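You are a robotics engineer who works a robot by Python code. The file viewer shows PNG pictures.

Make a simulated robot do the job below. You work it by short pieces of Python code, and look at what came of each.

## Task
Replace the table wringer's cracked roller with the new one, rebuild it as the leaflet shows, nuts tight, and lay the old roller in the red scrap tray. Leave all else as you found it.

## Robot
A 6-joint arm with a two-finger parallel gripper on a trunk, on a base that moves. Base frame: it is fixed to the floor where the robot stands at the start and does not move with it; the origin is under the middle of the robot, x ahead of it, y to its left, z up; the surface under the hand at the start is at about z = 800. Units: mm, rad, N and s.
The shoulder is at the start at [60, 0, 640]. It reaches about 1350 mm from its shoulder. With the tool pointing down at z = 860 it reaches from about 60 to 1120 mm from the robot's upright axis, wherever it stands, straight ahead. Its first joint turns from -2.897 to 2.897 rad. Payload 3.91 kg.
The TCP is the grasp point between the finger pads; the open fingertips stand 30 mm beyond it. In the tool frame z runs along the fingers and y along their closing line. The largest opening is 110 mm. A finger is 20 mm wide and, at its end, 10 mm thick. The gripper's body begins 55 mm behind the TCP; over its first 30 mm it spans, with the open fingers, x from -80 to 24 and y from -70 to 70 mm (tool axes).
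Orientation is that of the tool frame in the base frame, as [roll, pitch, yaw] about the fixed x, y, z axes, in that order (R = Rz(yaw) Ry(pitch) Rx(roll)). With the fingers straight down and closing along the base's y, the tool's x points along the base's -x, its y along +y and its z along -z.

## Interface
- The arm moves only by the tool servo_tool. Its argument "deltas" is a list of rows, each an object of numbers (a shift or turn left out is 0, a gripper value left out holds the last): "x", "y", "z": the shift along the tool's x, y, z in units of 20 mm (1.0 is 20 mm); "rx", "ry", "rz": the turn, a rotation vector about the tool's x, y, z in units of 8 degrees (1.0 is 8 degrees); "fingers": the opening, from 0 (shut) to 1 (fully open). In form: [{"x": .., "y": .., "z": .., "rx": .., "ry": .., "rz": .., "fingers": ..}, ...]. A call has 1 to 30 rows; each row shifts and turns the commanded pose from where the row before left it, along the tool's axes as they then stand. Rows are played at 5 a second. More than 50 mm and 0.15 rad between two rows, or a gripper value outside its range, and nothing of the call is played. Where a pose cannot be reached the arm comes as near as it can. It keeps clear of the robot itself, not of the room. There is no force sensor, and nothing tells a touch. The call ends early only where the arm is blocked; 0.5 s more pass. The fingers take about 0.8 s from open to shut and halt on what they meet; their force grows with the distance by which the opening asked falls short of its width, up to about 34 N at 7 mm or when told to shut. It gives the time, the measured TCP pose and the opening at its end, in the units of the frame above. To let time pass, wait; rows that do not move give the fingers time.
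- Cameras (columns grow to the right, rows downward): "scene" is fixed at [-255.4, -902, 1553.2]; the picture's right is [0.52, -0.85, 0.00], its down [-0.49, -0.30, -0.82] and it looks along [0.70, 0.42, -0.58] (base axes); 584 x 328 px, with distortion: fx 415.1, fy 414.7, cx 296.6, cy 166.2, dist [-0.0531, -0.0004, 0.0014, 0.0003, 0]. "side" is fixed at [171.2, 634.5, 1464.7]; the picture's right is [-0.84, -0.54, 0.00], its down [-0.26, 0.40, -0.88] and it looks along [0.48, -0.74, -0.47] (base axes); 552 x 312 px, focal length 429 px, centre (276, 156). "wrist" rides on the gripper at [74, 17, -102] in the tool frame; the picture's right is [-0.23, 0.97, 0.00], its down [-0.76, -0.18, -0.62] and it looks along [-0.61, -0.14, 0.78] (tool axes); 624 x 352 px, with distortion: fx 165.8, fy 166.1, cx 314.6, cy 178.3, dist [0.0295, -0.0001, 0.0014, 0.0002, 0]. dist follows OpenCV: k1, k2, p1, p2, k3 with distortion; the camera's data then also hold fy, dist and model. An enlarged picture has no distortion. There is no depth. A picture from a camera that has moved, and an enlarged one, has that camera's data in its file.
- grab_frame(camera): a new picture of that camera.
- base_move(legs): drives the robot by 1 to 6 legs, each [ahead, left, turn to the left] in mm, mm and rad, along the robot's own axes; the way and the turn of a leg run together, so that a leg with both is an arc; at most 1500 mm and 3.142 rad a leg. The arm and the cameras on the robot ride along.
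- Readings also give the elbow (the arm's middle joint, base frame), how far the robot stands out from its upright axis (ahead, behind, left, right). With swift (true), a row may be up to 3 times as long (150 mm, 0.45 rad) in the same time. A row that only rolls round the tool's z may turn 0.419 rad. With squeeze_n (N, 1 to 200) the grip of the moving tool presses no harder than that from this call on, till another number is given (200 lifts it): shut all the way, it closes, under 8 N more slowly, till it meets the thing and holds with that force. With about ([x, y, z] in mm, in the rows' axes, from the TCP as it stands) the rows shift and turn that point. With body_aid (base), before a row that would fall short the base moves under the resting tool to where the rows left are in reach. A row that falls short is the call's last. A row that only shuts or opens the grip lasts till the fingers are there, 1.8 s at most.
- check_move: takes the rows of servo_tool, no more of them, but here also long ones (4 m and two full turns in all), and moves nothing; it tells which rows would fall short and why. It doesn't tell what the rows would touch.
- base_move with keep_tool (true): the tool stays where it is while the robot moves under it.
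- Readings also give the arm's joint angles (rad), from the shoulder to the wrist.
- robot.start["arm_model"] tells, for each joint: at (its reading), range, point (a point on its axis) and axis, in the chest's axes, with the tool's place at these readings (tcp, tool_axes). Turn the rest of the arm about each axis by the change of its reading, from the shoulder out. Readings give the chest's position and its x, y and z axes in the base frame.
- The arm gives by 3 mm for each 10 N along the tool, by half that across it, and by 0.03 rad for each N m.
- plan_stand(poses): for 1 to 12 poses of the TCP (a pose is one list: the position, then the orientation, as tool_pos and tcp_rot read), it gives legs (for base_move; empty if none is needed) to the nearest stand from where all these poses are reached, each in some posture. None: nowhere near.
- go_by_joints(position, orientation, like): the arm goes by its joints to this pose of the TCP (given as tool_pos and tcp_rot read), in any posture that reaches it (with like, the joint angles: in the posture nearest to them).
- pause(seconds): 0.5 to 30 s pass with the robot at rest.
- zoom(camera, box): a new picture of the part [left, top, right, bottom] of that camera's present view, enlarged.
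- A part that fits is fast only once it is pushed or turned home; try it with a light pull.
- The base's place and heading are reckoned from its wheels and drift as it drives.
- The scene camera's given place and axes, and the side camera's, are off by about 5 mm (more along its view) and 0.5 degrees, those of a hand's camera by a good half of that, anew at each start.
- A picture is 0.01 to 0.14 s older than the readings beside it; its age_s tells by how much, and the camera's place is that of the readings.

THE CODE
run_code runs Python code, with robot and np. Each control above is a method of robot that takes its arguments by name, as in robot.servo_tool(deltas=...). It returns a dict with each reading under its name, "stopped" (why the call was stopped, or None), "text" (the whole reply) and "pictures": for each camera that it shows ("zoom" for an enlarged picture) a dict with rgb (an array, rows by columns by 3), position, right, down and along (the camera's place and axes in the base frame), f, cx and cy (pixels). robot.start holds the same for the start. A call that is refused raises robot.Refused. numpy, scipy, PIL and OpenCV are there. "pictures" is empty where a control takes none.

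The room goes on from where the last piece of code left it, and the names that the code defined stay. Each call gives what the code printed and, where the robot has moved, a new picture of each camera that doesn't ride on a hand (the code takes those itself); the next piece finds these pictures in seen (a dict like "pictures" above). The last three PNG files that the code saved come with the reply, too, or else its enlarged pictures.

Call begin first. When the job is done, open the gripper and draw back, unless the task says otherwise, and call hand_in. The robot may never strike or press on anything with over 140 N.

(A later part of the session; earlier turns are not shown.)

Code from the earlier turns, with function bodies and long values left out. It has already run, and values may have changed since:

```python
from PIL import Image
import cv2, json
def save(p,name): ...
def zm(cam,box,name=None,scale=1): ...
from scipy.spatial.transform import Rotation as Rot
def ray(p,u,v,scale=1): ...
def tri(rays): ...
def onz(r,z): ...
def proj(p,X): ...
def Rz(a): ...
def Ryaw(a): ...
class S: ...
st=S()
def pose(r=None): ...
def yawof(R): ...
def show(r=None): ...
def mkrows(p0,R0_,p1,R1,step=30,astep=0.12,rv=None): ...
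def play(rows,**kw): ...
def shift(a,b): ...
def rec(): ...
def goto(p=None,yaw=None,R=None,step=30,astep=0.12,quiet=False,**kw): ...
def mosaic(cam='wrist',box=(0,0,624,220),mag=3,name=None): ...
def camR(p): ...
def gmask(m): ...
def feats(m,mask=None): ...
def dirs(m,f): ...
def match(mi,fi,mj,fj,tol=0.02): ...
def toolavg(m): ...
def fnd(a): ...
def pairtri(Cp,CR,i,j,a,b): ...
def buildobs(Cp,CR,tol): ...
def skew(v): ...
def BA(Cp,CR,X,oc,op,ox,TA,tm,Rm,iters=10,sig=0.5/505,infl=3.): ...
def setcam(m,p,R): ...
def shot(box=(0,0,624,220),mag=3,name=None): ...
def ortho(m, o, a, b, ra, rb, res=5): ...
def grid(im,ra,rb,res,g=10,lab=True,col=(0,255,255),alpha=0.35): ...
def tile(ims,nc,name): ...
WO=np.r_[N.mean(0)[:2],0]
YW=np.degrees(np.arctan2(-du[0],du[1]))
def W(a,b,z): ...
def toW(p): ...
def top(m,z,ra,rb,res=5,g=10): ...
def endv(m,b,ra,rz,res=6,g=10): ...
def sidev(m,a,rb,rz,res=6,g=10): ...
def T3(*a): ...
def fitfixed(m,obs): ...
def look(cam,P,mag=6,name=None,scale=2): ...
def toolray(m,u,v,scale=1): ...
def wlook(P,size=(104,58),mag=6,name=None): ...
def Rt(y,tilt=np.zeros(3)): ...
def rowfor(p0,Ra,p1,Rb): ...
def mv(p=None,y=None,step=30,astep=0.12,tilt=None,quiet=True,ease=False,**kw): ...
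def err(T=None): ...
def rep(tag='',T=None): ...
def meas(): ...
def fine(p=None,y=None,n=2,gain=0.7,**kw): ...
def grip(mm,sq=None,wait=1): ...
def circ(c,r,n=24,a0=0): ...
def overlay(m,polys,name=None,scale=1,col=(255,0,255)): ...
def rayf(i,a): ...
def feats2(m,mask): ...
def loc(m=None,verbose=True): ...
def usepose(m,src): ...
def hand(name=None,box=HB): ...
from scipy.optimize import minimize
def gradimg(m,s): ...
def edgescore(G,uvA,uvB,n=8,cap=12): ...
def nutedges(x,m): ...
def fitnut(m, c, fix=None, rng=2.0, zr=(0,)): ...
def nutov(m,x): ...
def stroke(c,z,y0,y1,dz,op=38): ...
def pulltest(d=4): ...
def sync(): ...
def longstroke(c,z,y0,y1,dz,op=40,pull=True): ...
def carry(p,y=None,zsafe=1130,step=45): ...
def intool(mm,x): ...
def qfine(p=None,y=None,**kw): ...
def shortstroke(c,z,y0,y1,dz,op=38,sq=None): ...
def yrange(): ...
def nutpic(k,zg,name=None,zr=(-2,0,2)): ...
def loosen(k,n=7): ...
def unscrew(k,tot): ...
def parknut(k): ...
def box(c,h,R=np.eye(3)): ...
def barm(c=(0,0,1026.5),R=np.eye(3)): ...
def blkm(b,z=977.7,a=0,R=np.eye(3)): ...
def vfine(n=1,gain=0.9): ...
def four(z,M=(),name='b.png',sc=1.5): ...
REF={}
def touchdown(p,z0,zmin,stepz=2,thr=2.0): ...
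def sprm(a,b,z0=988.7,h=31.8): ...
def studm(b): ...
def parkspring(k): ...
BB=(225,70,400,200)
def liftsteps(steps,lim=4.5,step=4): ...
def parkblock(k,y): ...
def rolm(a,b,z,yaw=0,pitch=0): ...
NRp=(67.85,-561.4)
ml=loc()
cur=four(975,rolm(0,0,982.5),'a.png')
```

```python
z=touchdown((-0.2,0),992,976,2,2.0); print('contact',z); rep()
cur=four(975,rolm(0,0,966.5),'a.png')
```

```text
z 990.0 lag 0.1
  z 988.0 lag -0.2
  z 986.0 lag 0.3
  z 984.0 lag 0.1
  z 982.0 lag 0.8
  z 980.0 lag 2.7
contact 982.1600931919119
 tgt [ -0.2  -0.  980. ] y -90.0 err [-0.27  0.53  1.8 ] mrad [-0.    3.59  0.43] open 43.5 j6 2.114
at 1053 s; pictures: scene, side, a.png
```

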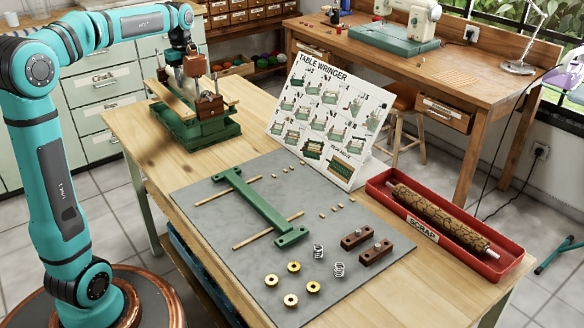

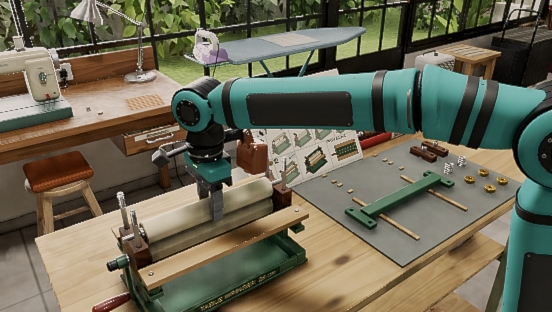

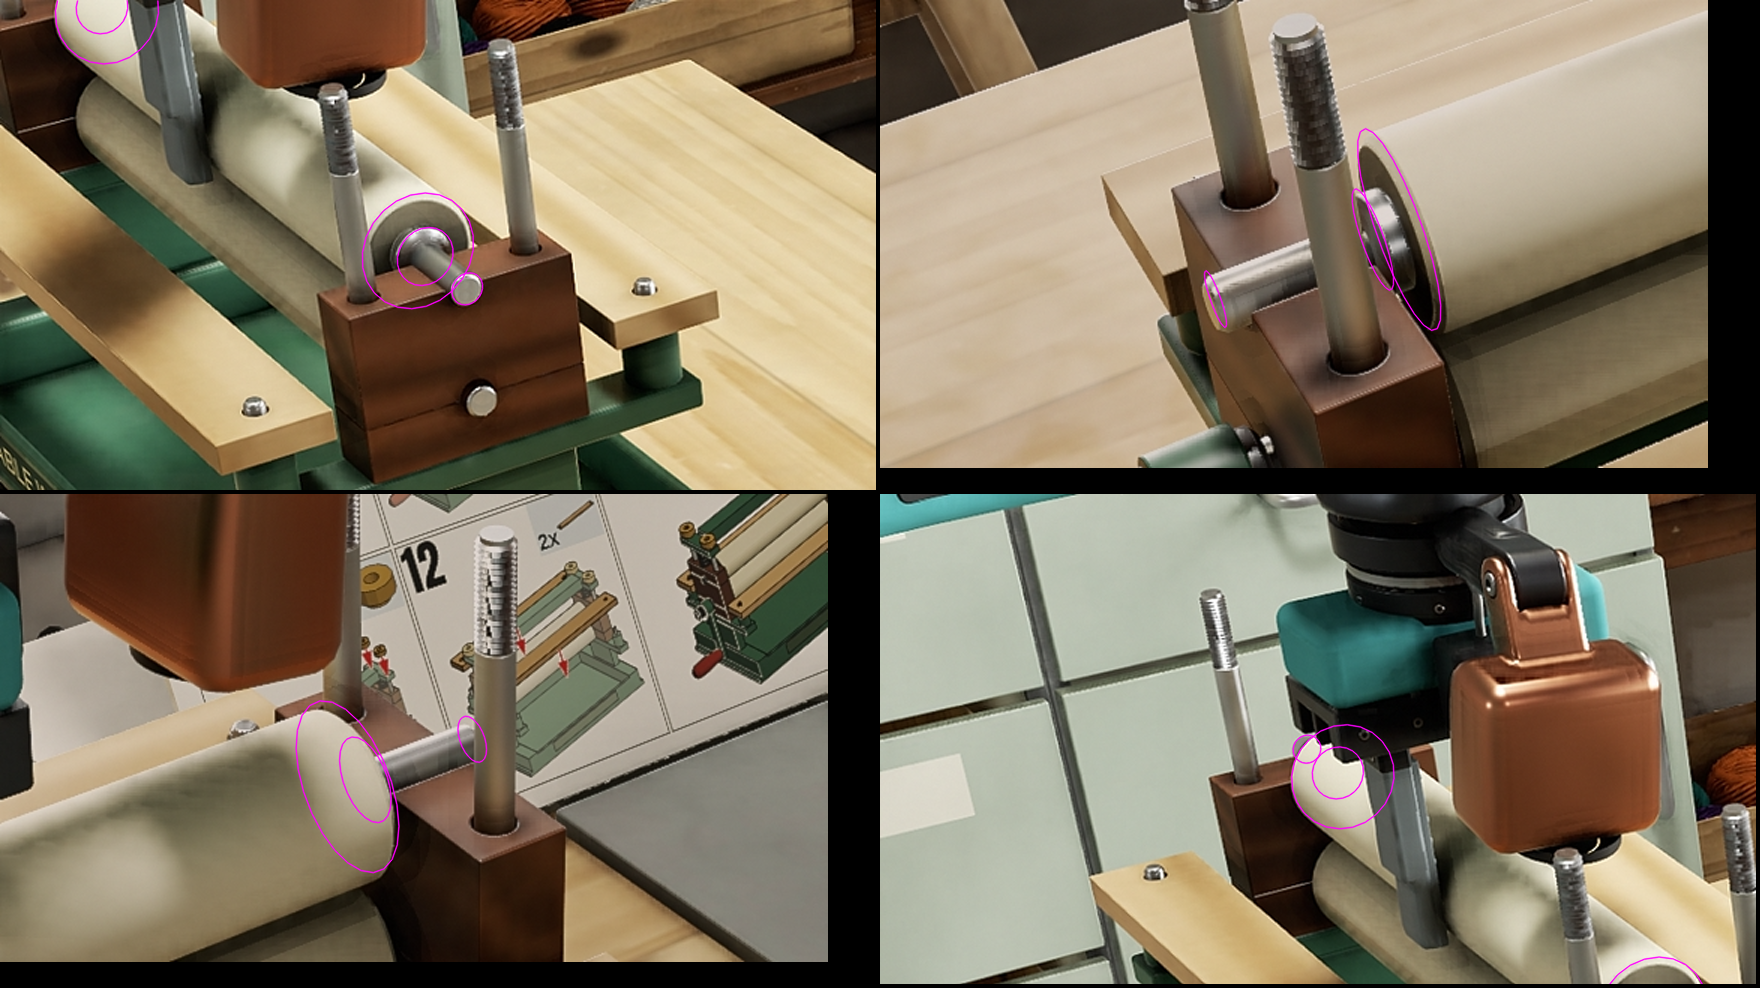

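```python
mv((-0.2,0,981.3),step=3); grip(48); grip(60); sync(); mv((0,0,1030),step=12); 
def blkedges(x,m):
    a,b,z,yw=x[:4]; R=Rz(yw)
    if len(x)>4: R=R@Rot.from_euler('x',x[4],degrees=True).as_matrix()
    f=lambda P:(np.array(P,float)@R.T+[a,b,z])@Rz(YW).T+WO
    cam=R.T@(toW(m['position'])-[a,b,z]); s=np.sign(cam[1]); A=[];B=[]
    def seg(p,q,n):
        p,q=np.array(p,float),np.array(q,float)
        for i in range(n): A.append(p+(q-p)*i/n);B.append(p+(q-p)*(i+1)/n)
    seg((-43,-s*12.8,0),(-12,-s*12.8,0),3);seg((12,-s*12.8,0),(43,-s*12.8,0),3); seg((-43,s*12.8,-.1),(43,s*12.8,-.1),6)
    for e in(-43.8,43.8): seg((e,-12,-.1),(e,12,-.1),3)
    seg((-43,s*13,-21.8),(-9,s*13,-21.8),3);seg((9,s*13,-21.8),(43,s*13,-21.8),3)
    for e in(-44,44): seg((e,s*13,-1),(e,s*13,-21),1)
    t=np.linspace(0,2*np.pi,13)
    for e in(-32,32):
        for i in range(12): A.append([e+6.1*np.cos(t[i]),6.1*np.sin(t[i]),0]);B.append([e+6.1*np.cos(t[i+1]),6.1*np.sin(t[i+1]),0])
    return f(A),f(B)
def fitmodel(m,fn,x0,steps,pen=None,grid_=2):
    x0=np.array(x0,float); steps=np.array(steps,float)
    def sc(x,G,cap):
        A,B=fn(x,m); return -edgescore(G,proj(m,A),proj(m,B),cap=cap)+(pen(x) if pen else 0)
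    G=gradimg(m,3);G2=gradimg(m,1.2); c=[]
    for da in range(-grid_,grid_+1):
        for db in range(-grid_,grid_+1):
            x=x0.copy();x[0]+=da;x[1]+=db;c.append((sc(x,G,4),x))
    c.sort(key=lambda t:t[0]);best=None
    for _,x in c[:3]:
        for GG,cap,s in((G,4,1),(G2,8,.4),(G2,8,.2)):
            r=minimize(sc,x,args=(GG,cap),method='Nelder-Mead',options=dict(initial_simplex=np.vstack([x,x+np.diag(steps*s)]),xatol=.02,fatol=1e-4));x=r.x
        if best is None or r.fun<best[0]: best=(r.fun,x)
    return best[1],-best[0]
def modov(m,fn,x):
    A,B=fn(x,m); return overlay(m,[np.array([a,b]) for a,b in zip(A,B)])
for k,b in(('blkR',-160),('blkL',160)): 
    x,s=fitmodel(REF[k],blkedges,[0,b,988.7,0],[.6,.6,.6,.5]); print(k,x,s,intool(REF[k],x))
carry((61.4,-850.3,880),-90); grip(104); fine(n=2)
mm=shot(BB,5); x,s=fitmodel(mm,blkedges,[61.4,-850.3,830,0],[.6,.6,.6,.5],lambda x:0.01*(x[2]-830.3)**2); print(x,s)
Image.fromarray(modov(mm,blkedges,x)).save('a.png'); four(975,(),'b.png');
```

```text
blkR [   0.58 -159.76  988.15    0.09] 0.5246986567142007 [-0.74 -0.05 12.67]
blkL [ -0.44 160.18 988.48  -0.14] 0.50203449074236 [-0.47 -0.05 14.02]
fine tgt [  61.4 -850.3  880. ] y -90.0 err [ 0.65 -0.03 -0.74] mrad [ 3.68 -0.75 -0.23] open 103.5 j6 0.841
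[  61.61 -851.17  830.05   -0.17] 0.9225764220154119
at 1071 s; pictures: scene, side, a.png, b.png
```

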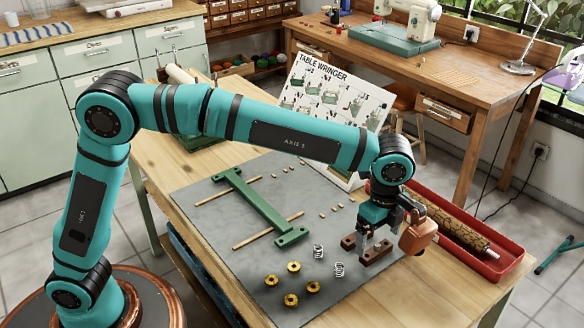

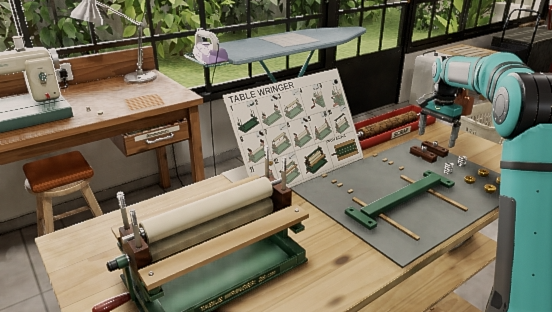

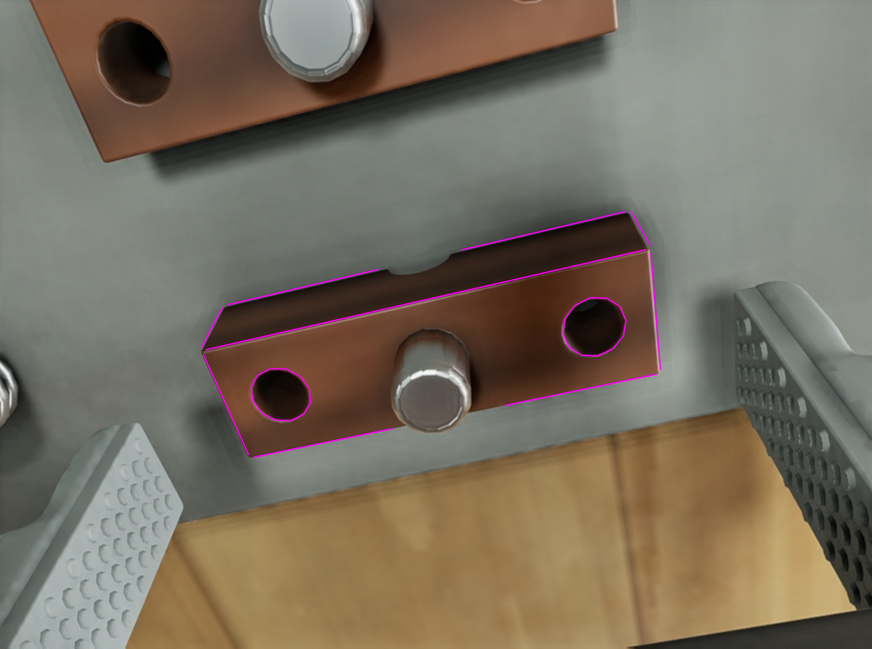

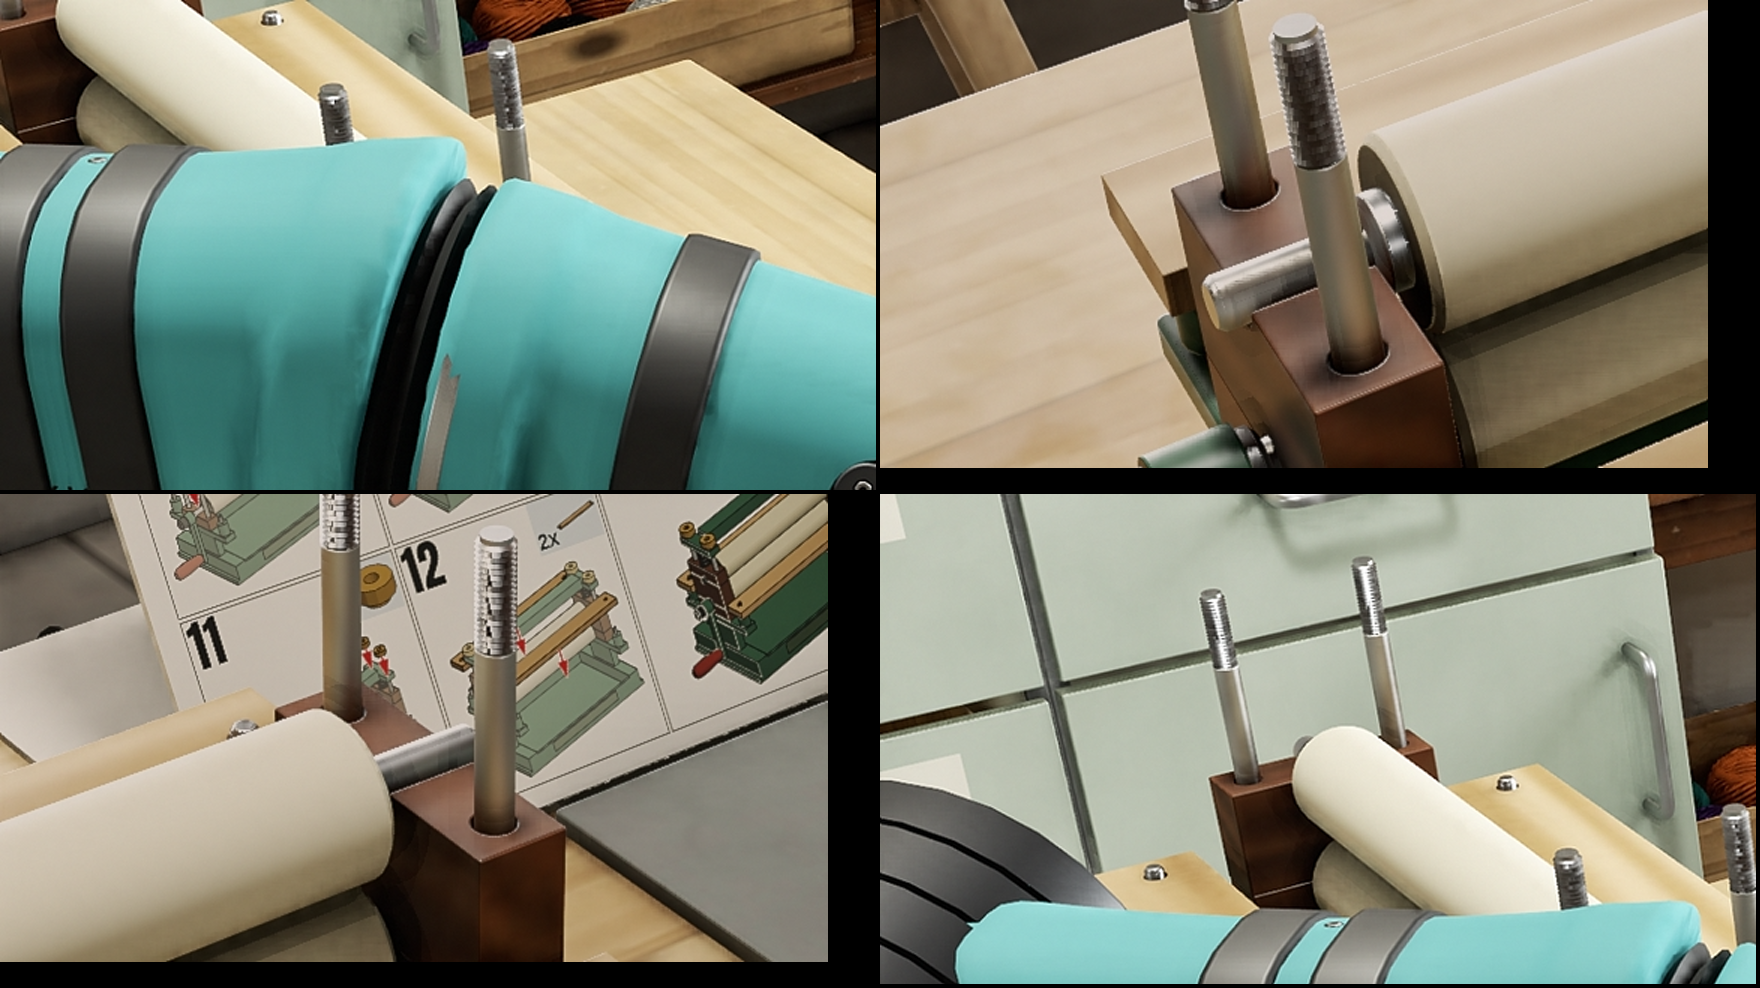

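```python
def inhandblk(mm):
    p,R=mm['T']; g=toW(p+R@[0,0,13.5])
    x,s=fitmodel(mm,blkedges,[*g,((yawof(R)-YW+90+90)%180)-90,0],[.6,.6,.6,.5,1],lambda x:0.0005*x[4]**2,1); 
    print('block',x,round(s,2),'in tool',intool(mm,x)); return x
def pickblock(x,y):
    mv((x[0],x[1],855),y+x[3],step=10); fine((x[0],x[1],843.7),n=1,step=6)
    print(grip(0,wait=2)); rep(); liftsteps((8,25),step=8)
    mm=shot(BB,5); inhandblk(mm); return mm
mm=pickblock(x,-90)
carry((0,160,1100),-90,zsafe=1130); fine(n=2)
fine((0,160,1087),n=1,step=6)
ml=loc(); mm=usepose(shot(BB,5),ml); rep('vis',ml['T']); x=inhandblk(mm)
im=modov(mm,blkedges,x); overlay(dict(mm,rgb=im),[circ((a,160,z),r) for a in(-32,32) for z,r in((966.7,6),(1012,5))],'a.png',col=(0,255,255))
overlay(look('side',W(0,160,1045),6),blkm(160,x[2]-11),'b.png',2);
```

```text
fine tgt [  61.61 -851.17  843.7 ] y -90.2 err [ 0.88  0.73 -0.4 ] mrad [-5.53 -0.09 -4.53] open 103.5 j6 0.852
86.9
 tgt [  61.61 -851.17  843.7 ] y -90.2 err [ 1.37  0.53 -0.7 ] mrad [-4.99  1.62 -4.66] open 86.9 j6 0.853
 tgt [  61.61 -851.17  851.7 ] y -90.2 err [ 0.73 -0.58  0.3 ] mrad [-4.98  4.62 -4.66] open 86.9 j6 0.852
 tgt [  61.61 -851.17  876.7 ] y -90.2 err [0.7  1.13 2.1 ] mrad [-4.98  4.62 -4.66] open 86.9 j6 0.853
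block [  62.45 -849.82  863.83   -0.22    0.07] 0.93 in tool [ 0.01  0.2  13.85]
fine tgt [   0.  160. 1100.] y -90.0 err [-1.33 -0.15  0.52] mrad [-2.42 -2.35  2.39] open 86.9 j6 2.307
fine tgt [   0.  160. 1087.] y -90.0 err [ 0.23 -1.26 -0.15] mrad [-1.74 -1.98  2.45] open 86.9 j6 2.307
loc n 113 inl 99 med 0.40 corr [-0.83  0.84  0.15] [ 1.52  0.15 -0.31] sd [0.16 0.18 0.2 ]
vis tgt [   0.  160. 1087.] y -90.0 err [-0.59 -0.42 -0.  ] mrad [-0.22 -1.84  2.14] open 86.9 j6 2.307
block [  -0.59  159.18 1073.31    0.23    1.71] 0.73 in tool [-0.39 -0.03 13.69]
at 1093 s; pictures: scene, side, a.png, b.png
```

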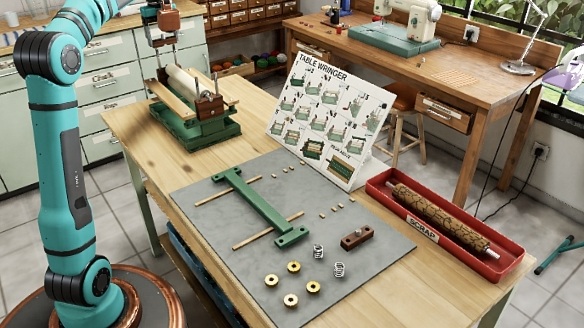

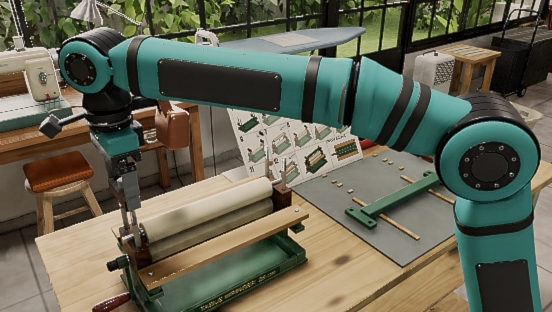

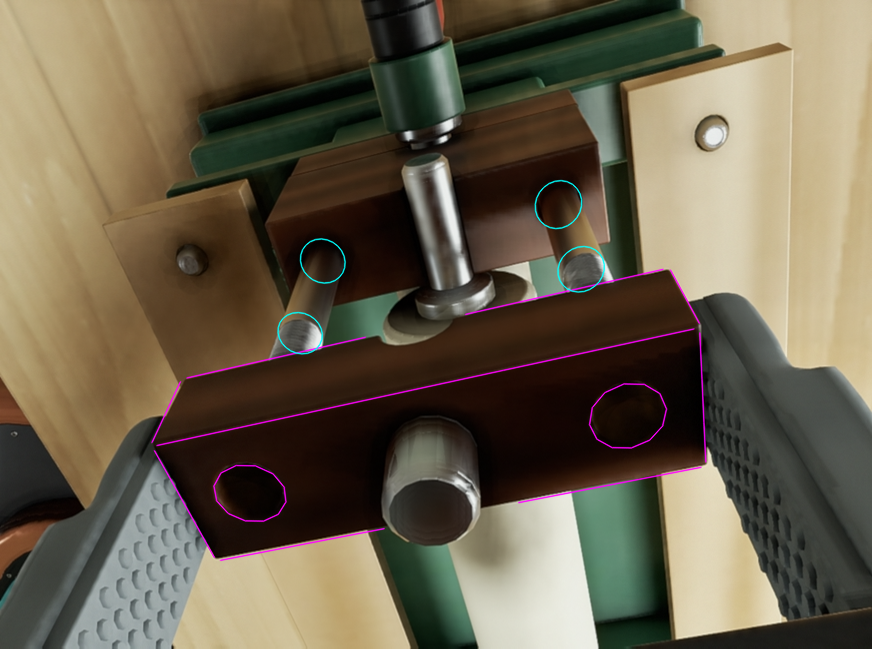

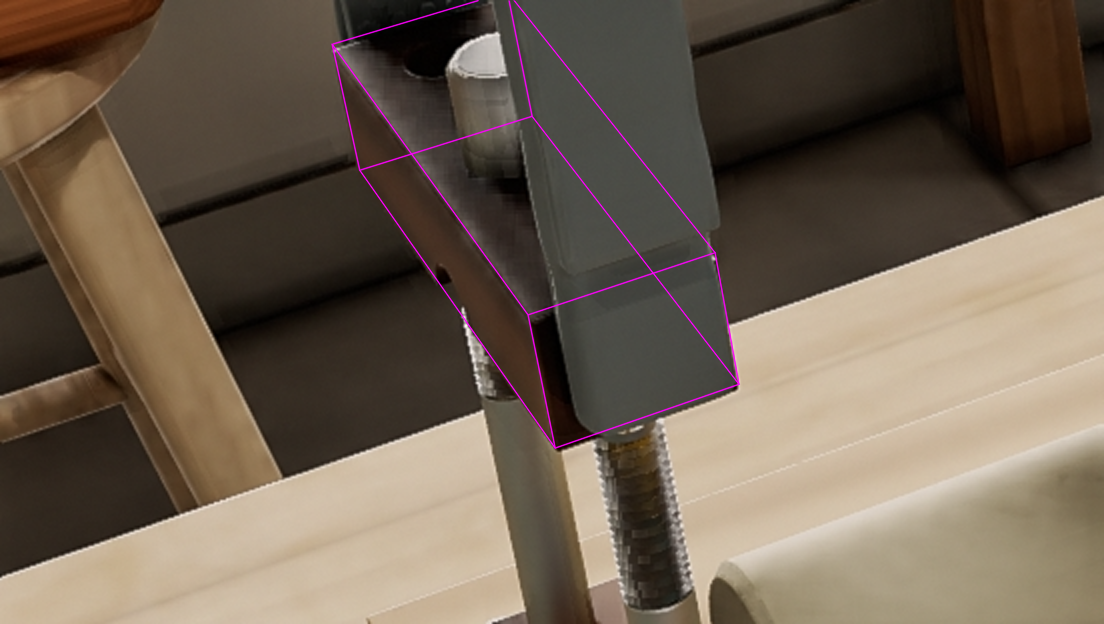

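```python
def descend(c,zs,thr=2.2,step=3):
    base=err(meas())[0][2]
    for z in zs:
        mv((c[0],c[1],z),step=step); e,r=err(meas()); lag=e[2]-base; print('  z %.1f lag %.1f'%(z,lag),'xy',(e@Rz(YW))[:2],'rot',r@Rz(YW)*1000,'open',st.last['opening'])
        if lag>thr: return False,z+e[2]
    return True,z+e[2]
c=(0.4,160.3)
ok,z=descend(c,[1083,1080,1077,1074,1068,1058,1045,1030,1015,1008,1004,1002,1000,998]); print(ok,z)
mm=shot(BB,5); tile([REF['blkL']['rgb'],mm['rgb']],2,'a.png'); overlay(look('side',W(0,160,1000),6),blkm(160),'b.png',2);
```

```text
z 1083.0 lag -0.5 xy [-0.29  0.01] rot [-2.06 -3.17  2.65] open 86.9
  z 1080.0 lag 0.1 xy [ 0.26 -0.62] rot [-2.05 -3.27  2.03] open 86.9
  z 1077.0 lag 0.2 xy [-0.55  0.13] rot [-2.65 -2.27  1.53] open 86.9
  z 1074.0 lag -0.2 xy [-0.44  0.25] rot [-2.02 -2.46  2.07] open 86.9
  z 1068.0 lag 0.8 xy [-0.79  0.07] rot [-2.6  -2.86  2.16] open 86.9
  z 1058.0 lag 1.8 xy [-1.65 -0.63] rot [-1.57 -2.47  1.99] open 86.9
  z 1045.0 lag 5.1 xy [-0.55 -1.48] rot [  0.23 -14.5    2.16] open 86.9
False 1049.9219605948472
at 1099 s; pictures: scene, side, a.png, b.png
```

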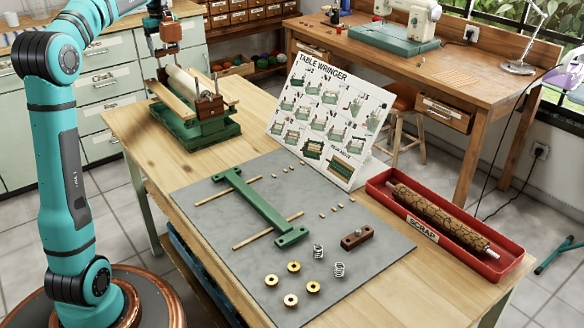

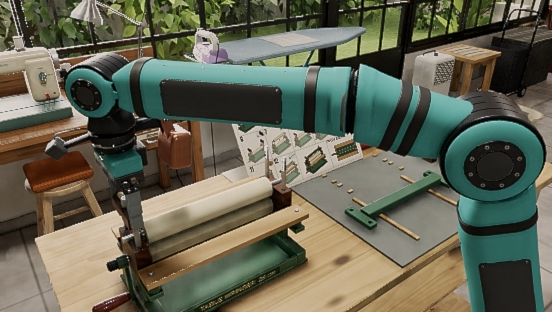

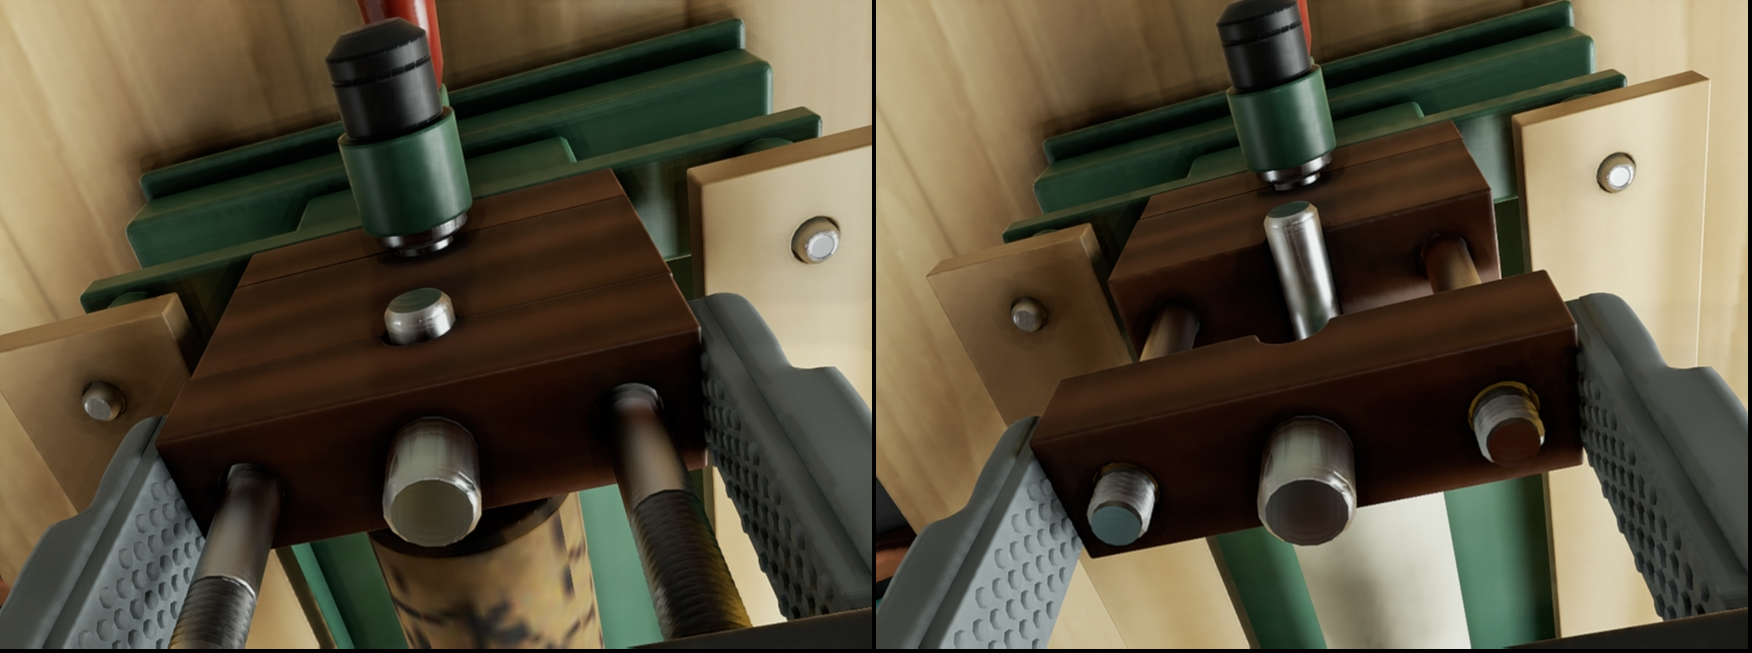

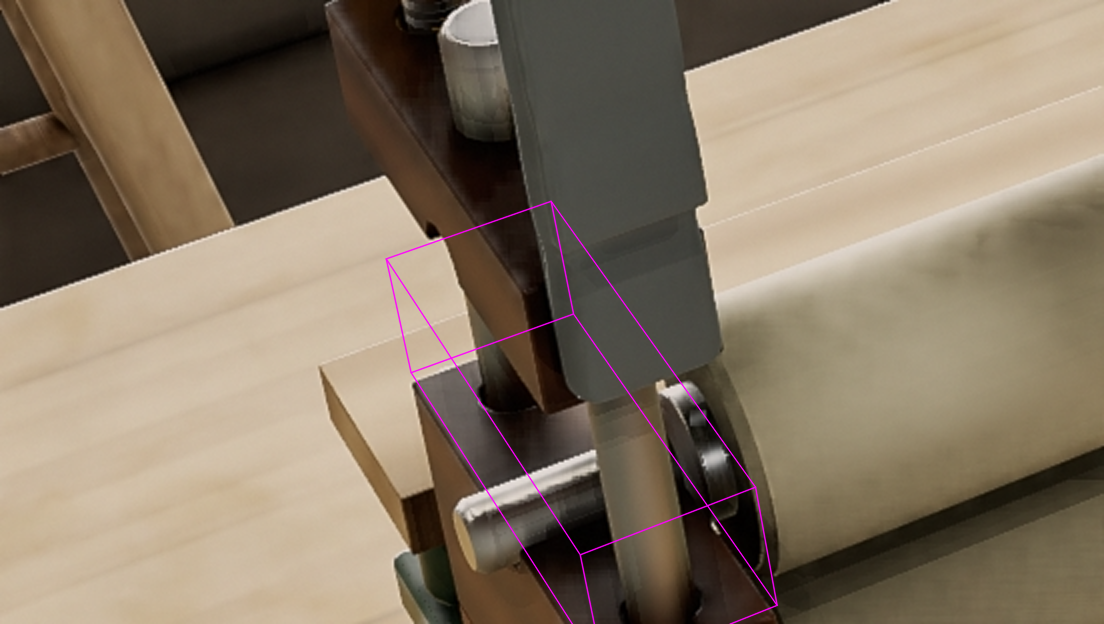

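```python
mv((0.4,160.3,1054),step=3); rep('',meas())
ml=loc(); mm=usepose(shot(BB,5),ml); rep('vis',ml['T']); x=inhandblk(mm)
z=wlook(W(32,160,1040),(60,50)); z2=wlook(W(-32,160,1040),(60,50)); tile([cv2.convertScaleAbs(q['rgb'],alpha=2.2) for q in (z2,z)],2,'a.png')
```

```text
tgt [   0.4  160.3 1054. ] y -90.0 err [-0.58 -0.62  0.4 ] mrad [-0.49  3.6  -0.62] open 86.9 j6 2.307
loc n 92 inl 68 med 0.50 corr [-0.06  0.45 -0.63] [ 1.56 -1.3   1.13] sd [0.17 0.19 0.19]
vis tgt [   0.4  160.3 1054. ] y -90.0 err [-0.64 -0.17 -0.23] mrad [1.07 2.3  0.51] open 86.9 j6 2.307
block [  -0.31  159.48 1039.84    0.31    2.11] 0.74 in tool [-0.66 -0.04 13.93]
at 1100 s; pictures: scene, side, a.png
```

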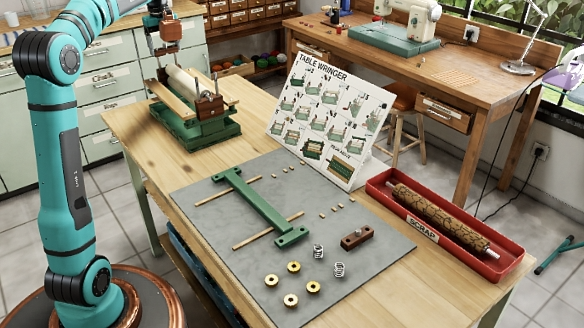

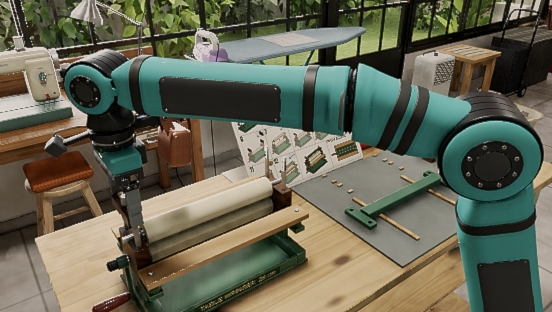

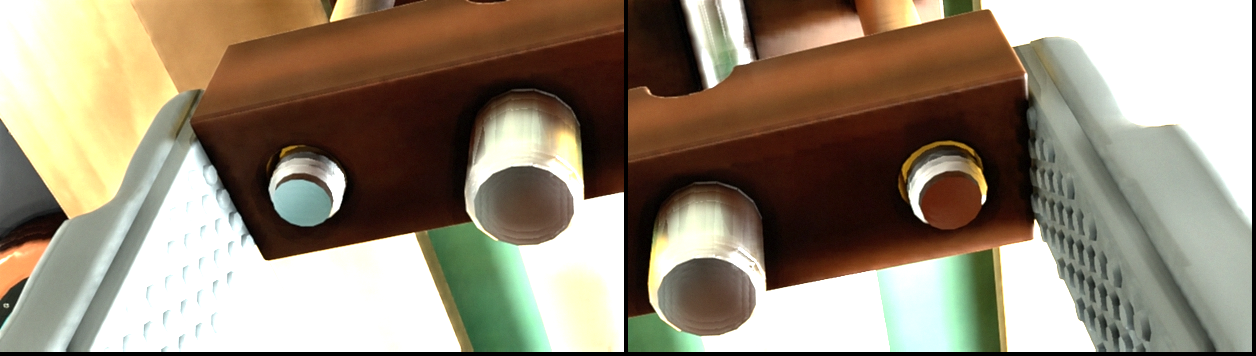

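```python
c=(1.0,160.9); mv((*c,1054),-90.15)
ok,z=descend(c,[1051,1048,1045,1040,1032,1024,1016,1010,1005,1002,1000,998]); print(ok,z)
mm=shot(BB,5); tile([REF['blkL']['rgb'],mm['rgb']],2,'a.png'); overlay(look('side',W(0,160,1000),6),blkm(160),'b.png',2);
```

```text
z 1051.0 lag 1.6 xy [-0.04 -1.39] rot [-2.04  2.25  0.85] open 86.9
  z 1048.0 lag 2.4 xy [-0.36 -0.01] rot [-1.89  2.23  1.04] open 86.9
False 1050.8396885554946
at 1102 s; pictures: scene, side, a.png, b.png
```

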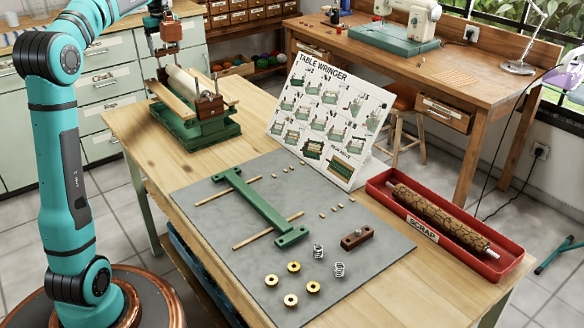

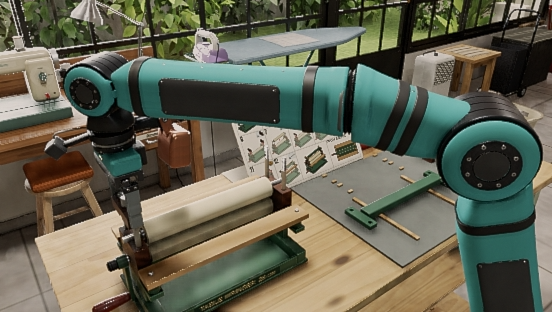

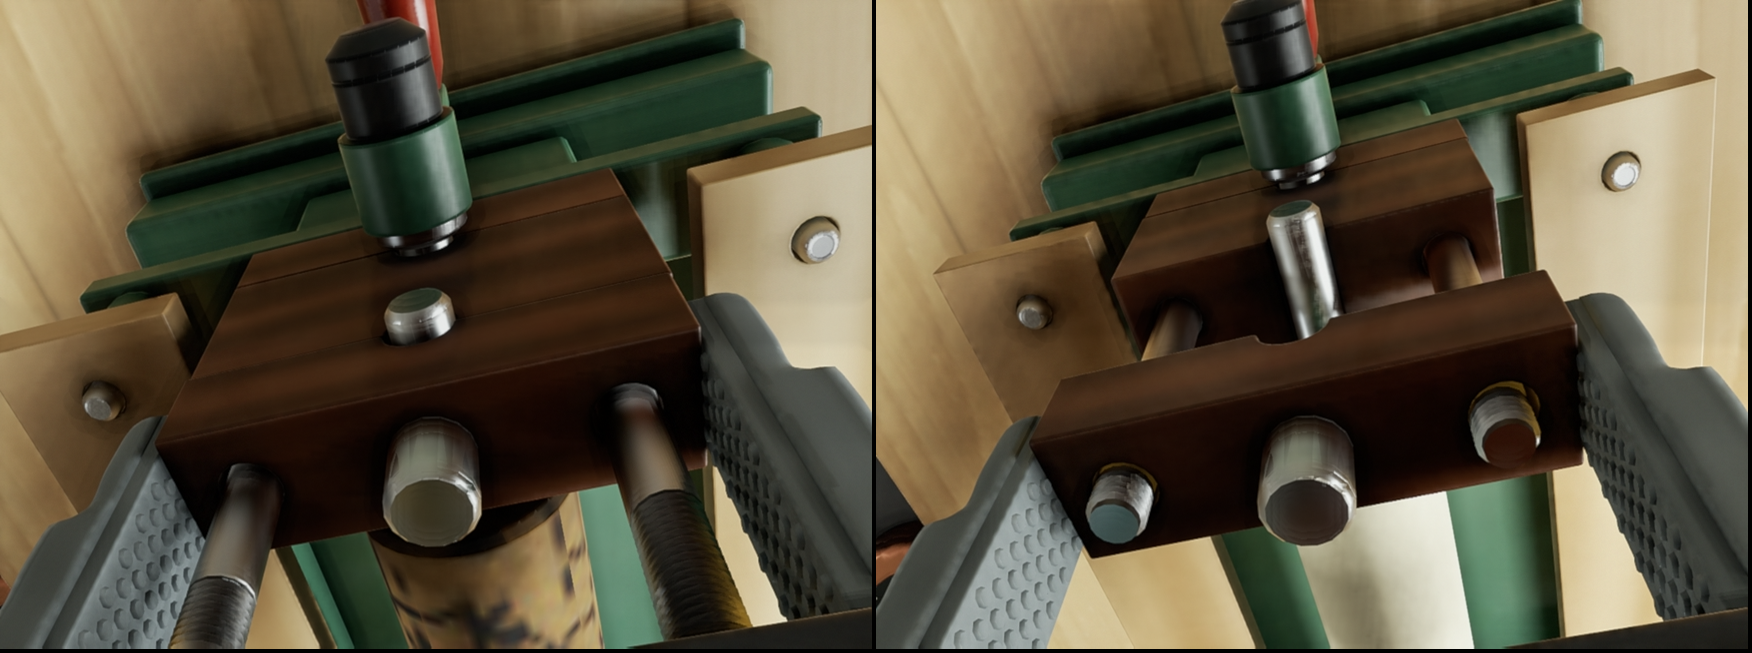

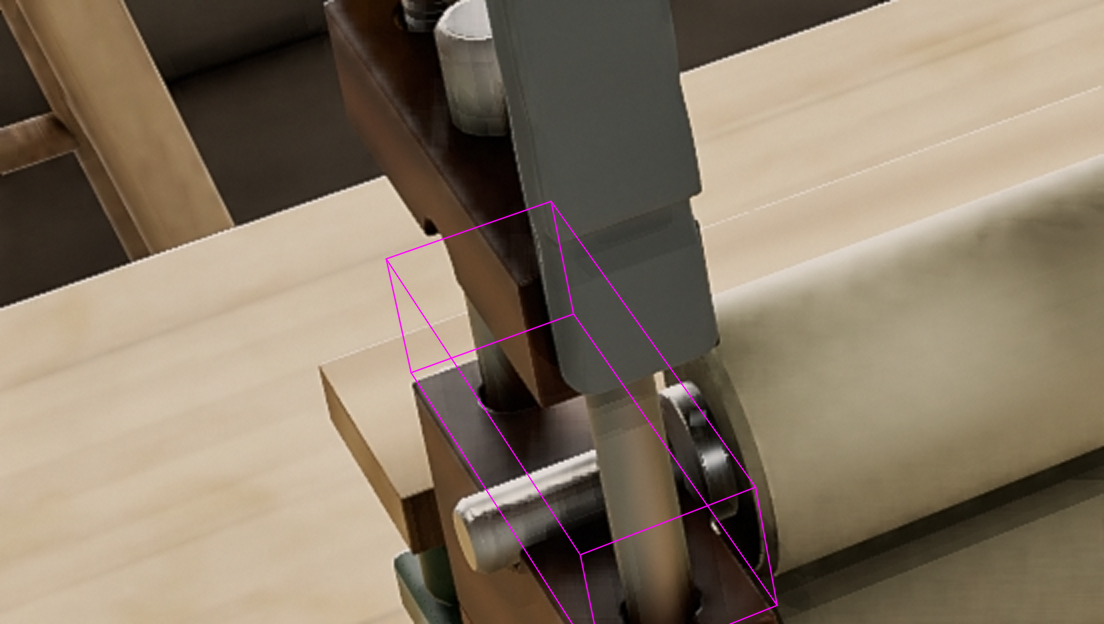

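```python
def studedges(x,m,r=4.05):
    a,b,z,yw=x; R=Rz(yw); t=np.linspace(0,2*np.pi,17); A=[];B=[]
    for e in(-32,32):
        P=np.c_[e+r*np.cos(t),r*np.sin(t),0*t]@R.T+[a,b,z]; P=P@Rz(YW).T+WO; A+=list(P[:-1]);B+=list(P[1:])
    return np.array(A),np.array(B)
def bright(m,g=0.55):
    q=dict(m); q['rgb']=(255*(m['rgb']/255.)**g).astype(np.uint8); return q
mv((*c,1053),step=3)
ml=loc(); mm=usepose(shot((240,105,390,195),6),ml); rep('vis',ml['T'])
p,R=mm['T']; g=toW(p+R@[0,0,13.9])
xb,s=fitmodel(mm,blkedges,[*g,0],[.6,.6,.6,.5],None,1); print('block',xb,s,intool(mm,xb))
xs,s=fitmodel(mm,studedges,[0,160,1045,0],[.4,.4,.4,.4],None,1); print('studs',xs,s)
im=modov(bright(mm),blkedges,xb); im=modov(dict(mm,rgb=im),studedges,xs); Image.fromarray(cv2.resize(im,None,fx=2,fy=2,interpolation=cv2.INTER_CUBIC)).save('a.png')
tile([top(bright(mm),xb[2],(-45,45),(145,175),16,2)],1,'b.png')
```

```text
loc n 95 inl 72 med 0.46 corr [-0.09 -0.23 -0.21] [ 0.91  1.04 -0.08] sd [0.17 0.2  0.25]
vis tgt [   1.   160.9 1053. ] y -90.2 err [-0.13 -0.33 -0.45] mrad [-1.34  4.01  0.79] open 86.9 j6 2.309
block [   0.84  160.33 1038.58    0.17] 0.6967077104078938 [-0.23  0.03 13.97]
studs [   0.22  160.18 1045.66    0.06] 0.864646299300913
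at 1103 s; pictures: scene, side, a.png, b.png
```

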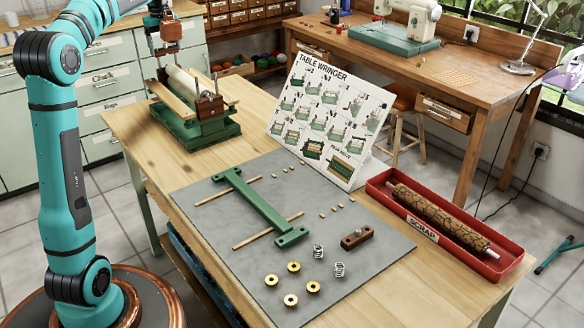

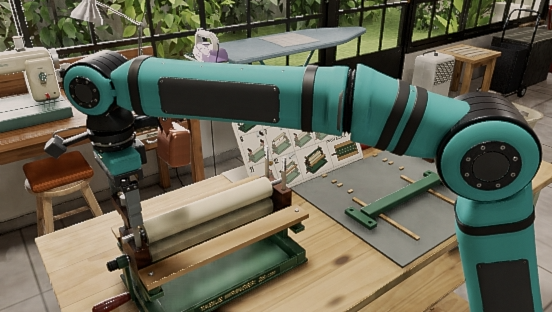

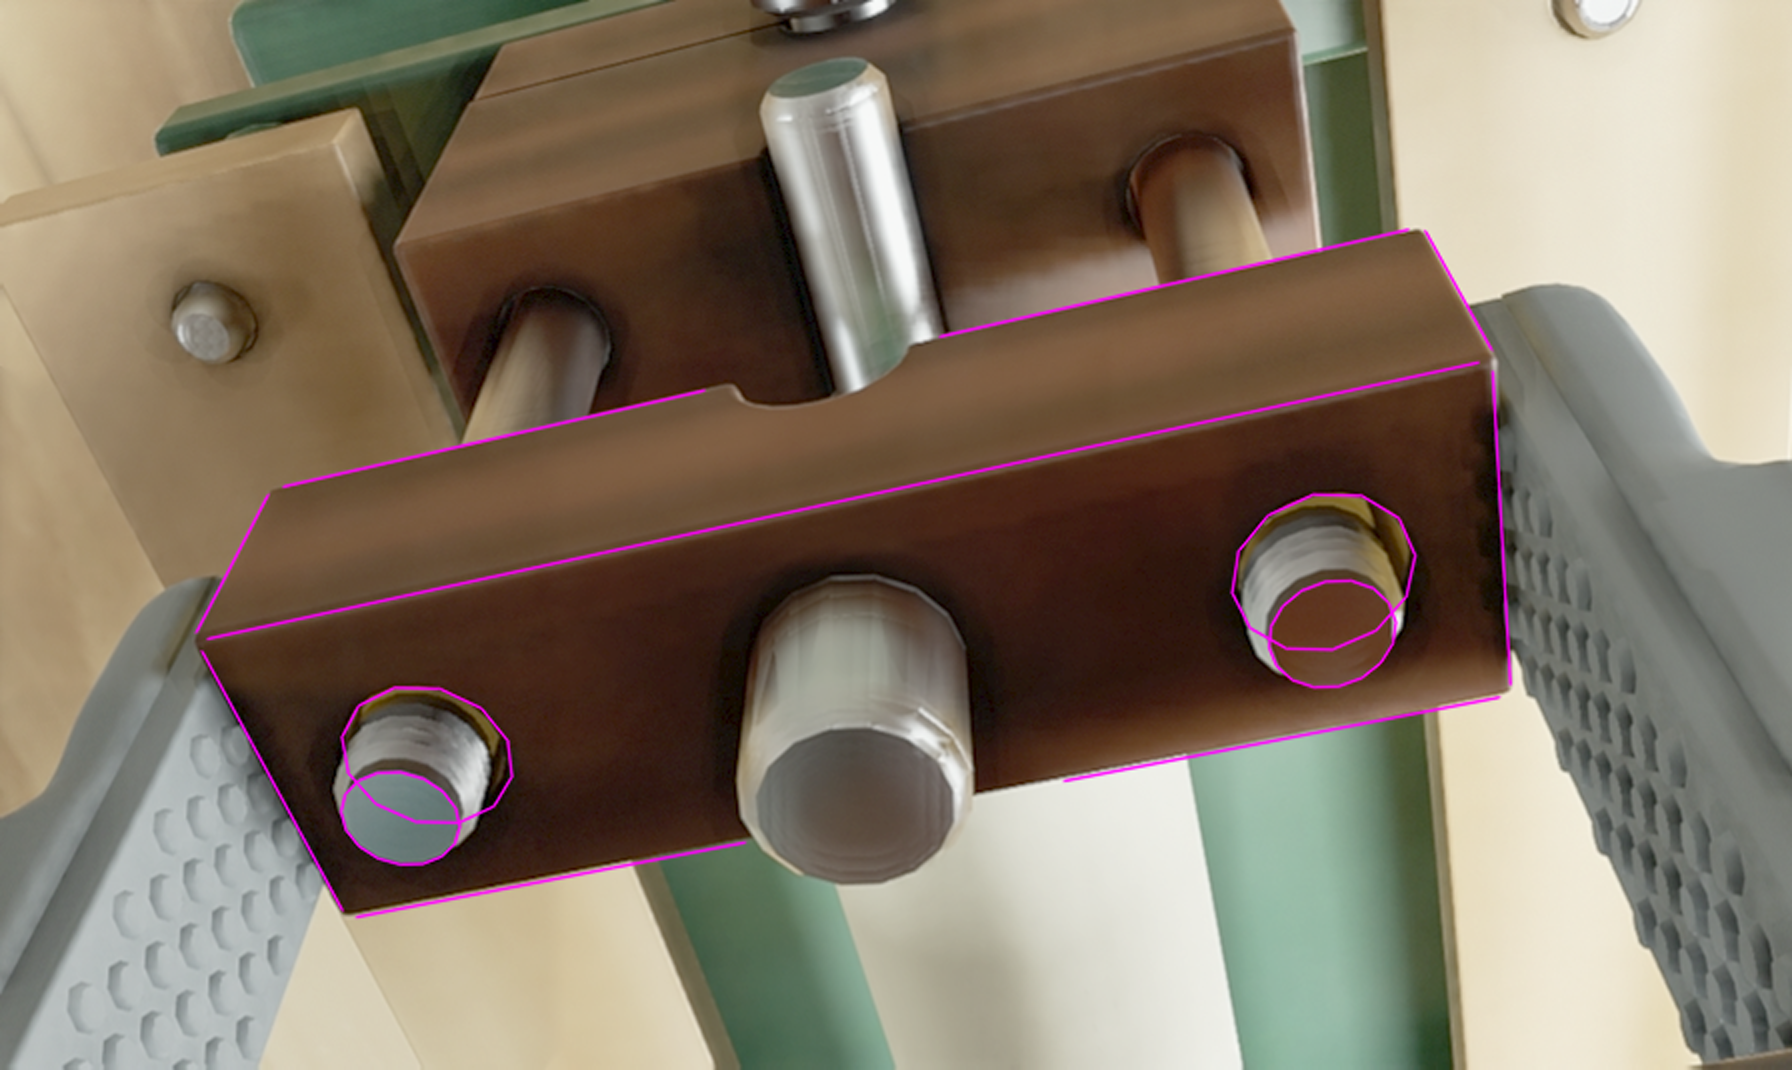

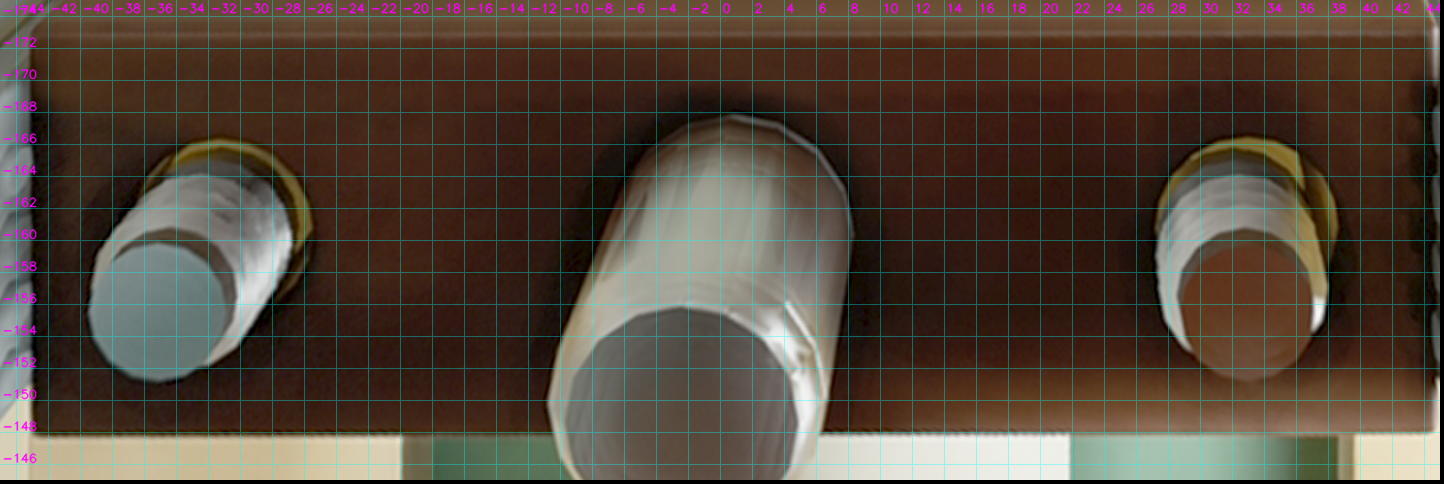

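```python
def relblk(b,withstuds=True):
    mm=shot((240,105,390,195),6); p,R=mm['T']; g=toW(p+R@[0,0,13.9])
    xb,s=fitmodel(mm,blkedges,[*g,0],[.6,.6,.6,.5],None,1)
    xs,s2=fitmodel(mm,studedges,[0,b,1045.6,0],[.4,.4,.4,.4],None,2)
    d=xb-xs; print('block-studs',d,'scores %.2f %.2f'%(s,s2),'studs',xs); return d,mm
c=(0.4,160.8); mv((*c,1052),step=2); d,mm=relblk(160)
if max(abs(d[:2]))>0.3:
    c=(c[0]-d[0]*.8,c[1]-d[1]*.8); mv((*c,1051.5)); d,mm=relblk(160)
ok,z=descend(c,[1049.5,1047.5,1044]); print(ok,z)
d,mm=relblk(160); save(mm,'a.png')
```

```text
block-studs [ 0.61  0.15 -6.83  0.12] scores 0.70 0.87 studs [   0.31  160.33 1045.7    -0.  ]
block-studs [-0.84  0.05 -7.75 -0.53] scores 0.68 0.84 studs [  -0.16  159.95 1046.12    0.58]
  z 1049.5 lag -0.1 xy [-0.48 -0.36] rot [-1.61  1.97  1.  ] open 86.9
  z 1047.5 lag 1.9 xy [-0.44 -0.38] rot [-0.64  0.75  1.04] open 86.9
  z 1044.0 lag 5.4 xy [-0.44 -0.4 ] rot [1.01 0.67 1.12] open 86.9
False 1050.1193853142977
block-studs [-0.65 -0.19 -8.6  -0.61] scores 0.67 0.83 studs [   0.18  160.3  1044.84    0.68]
at 1105 s; pictures: scene, side, a.png
```

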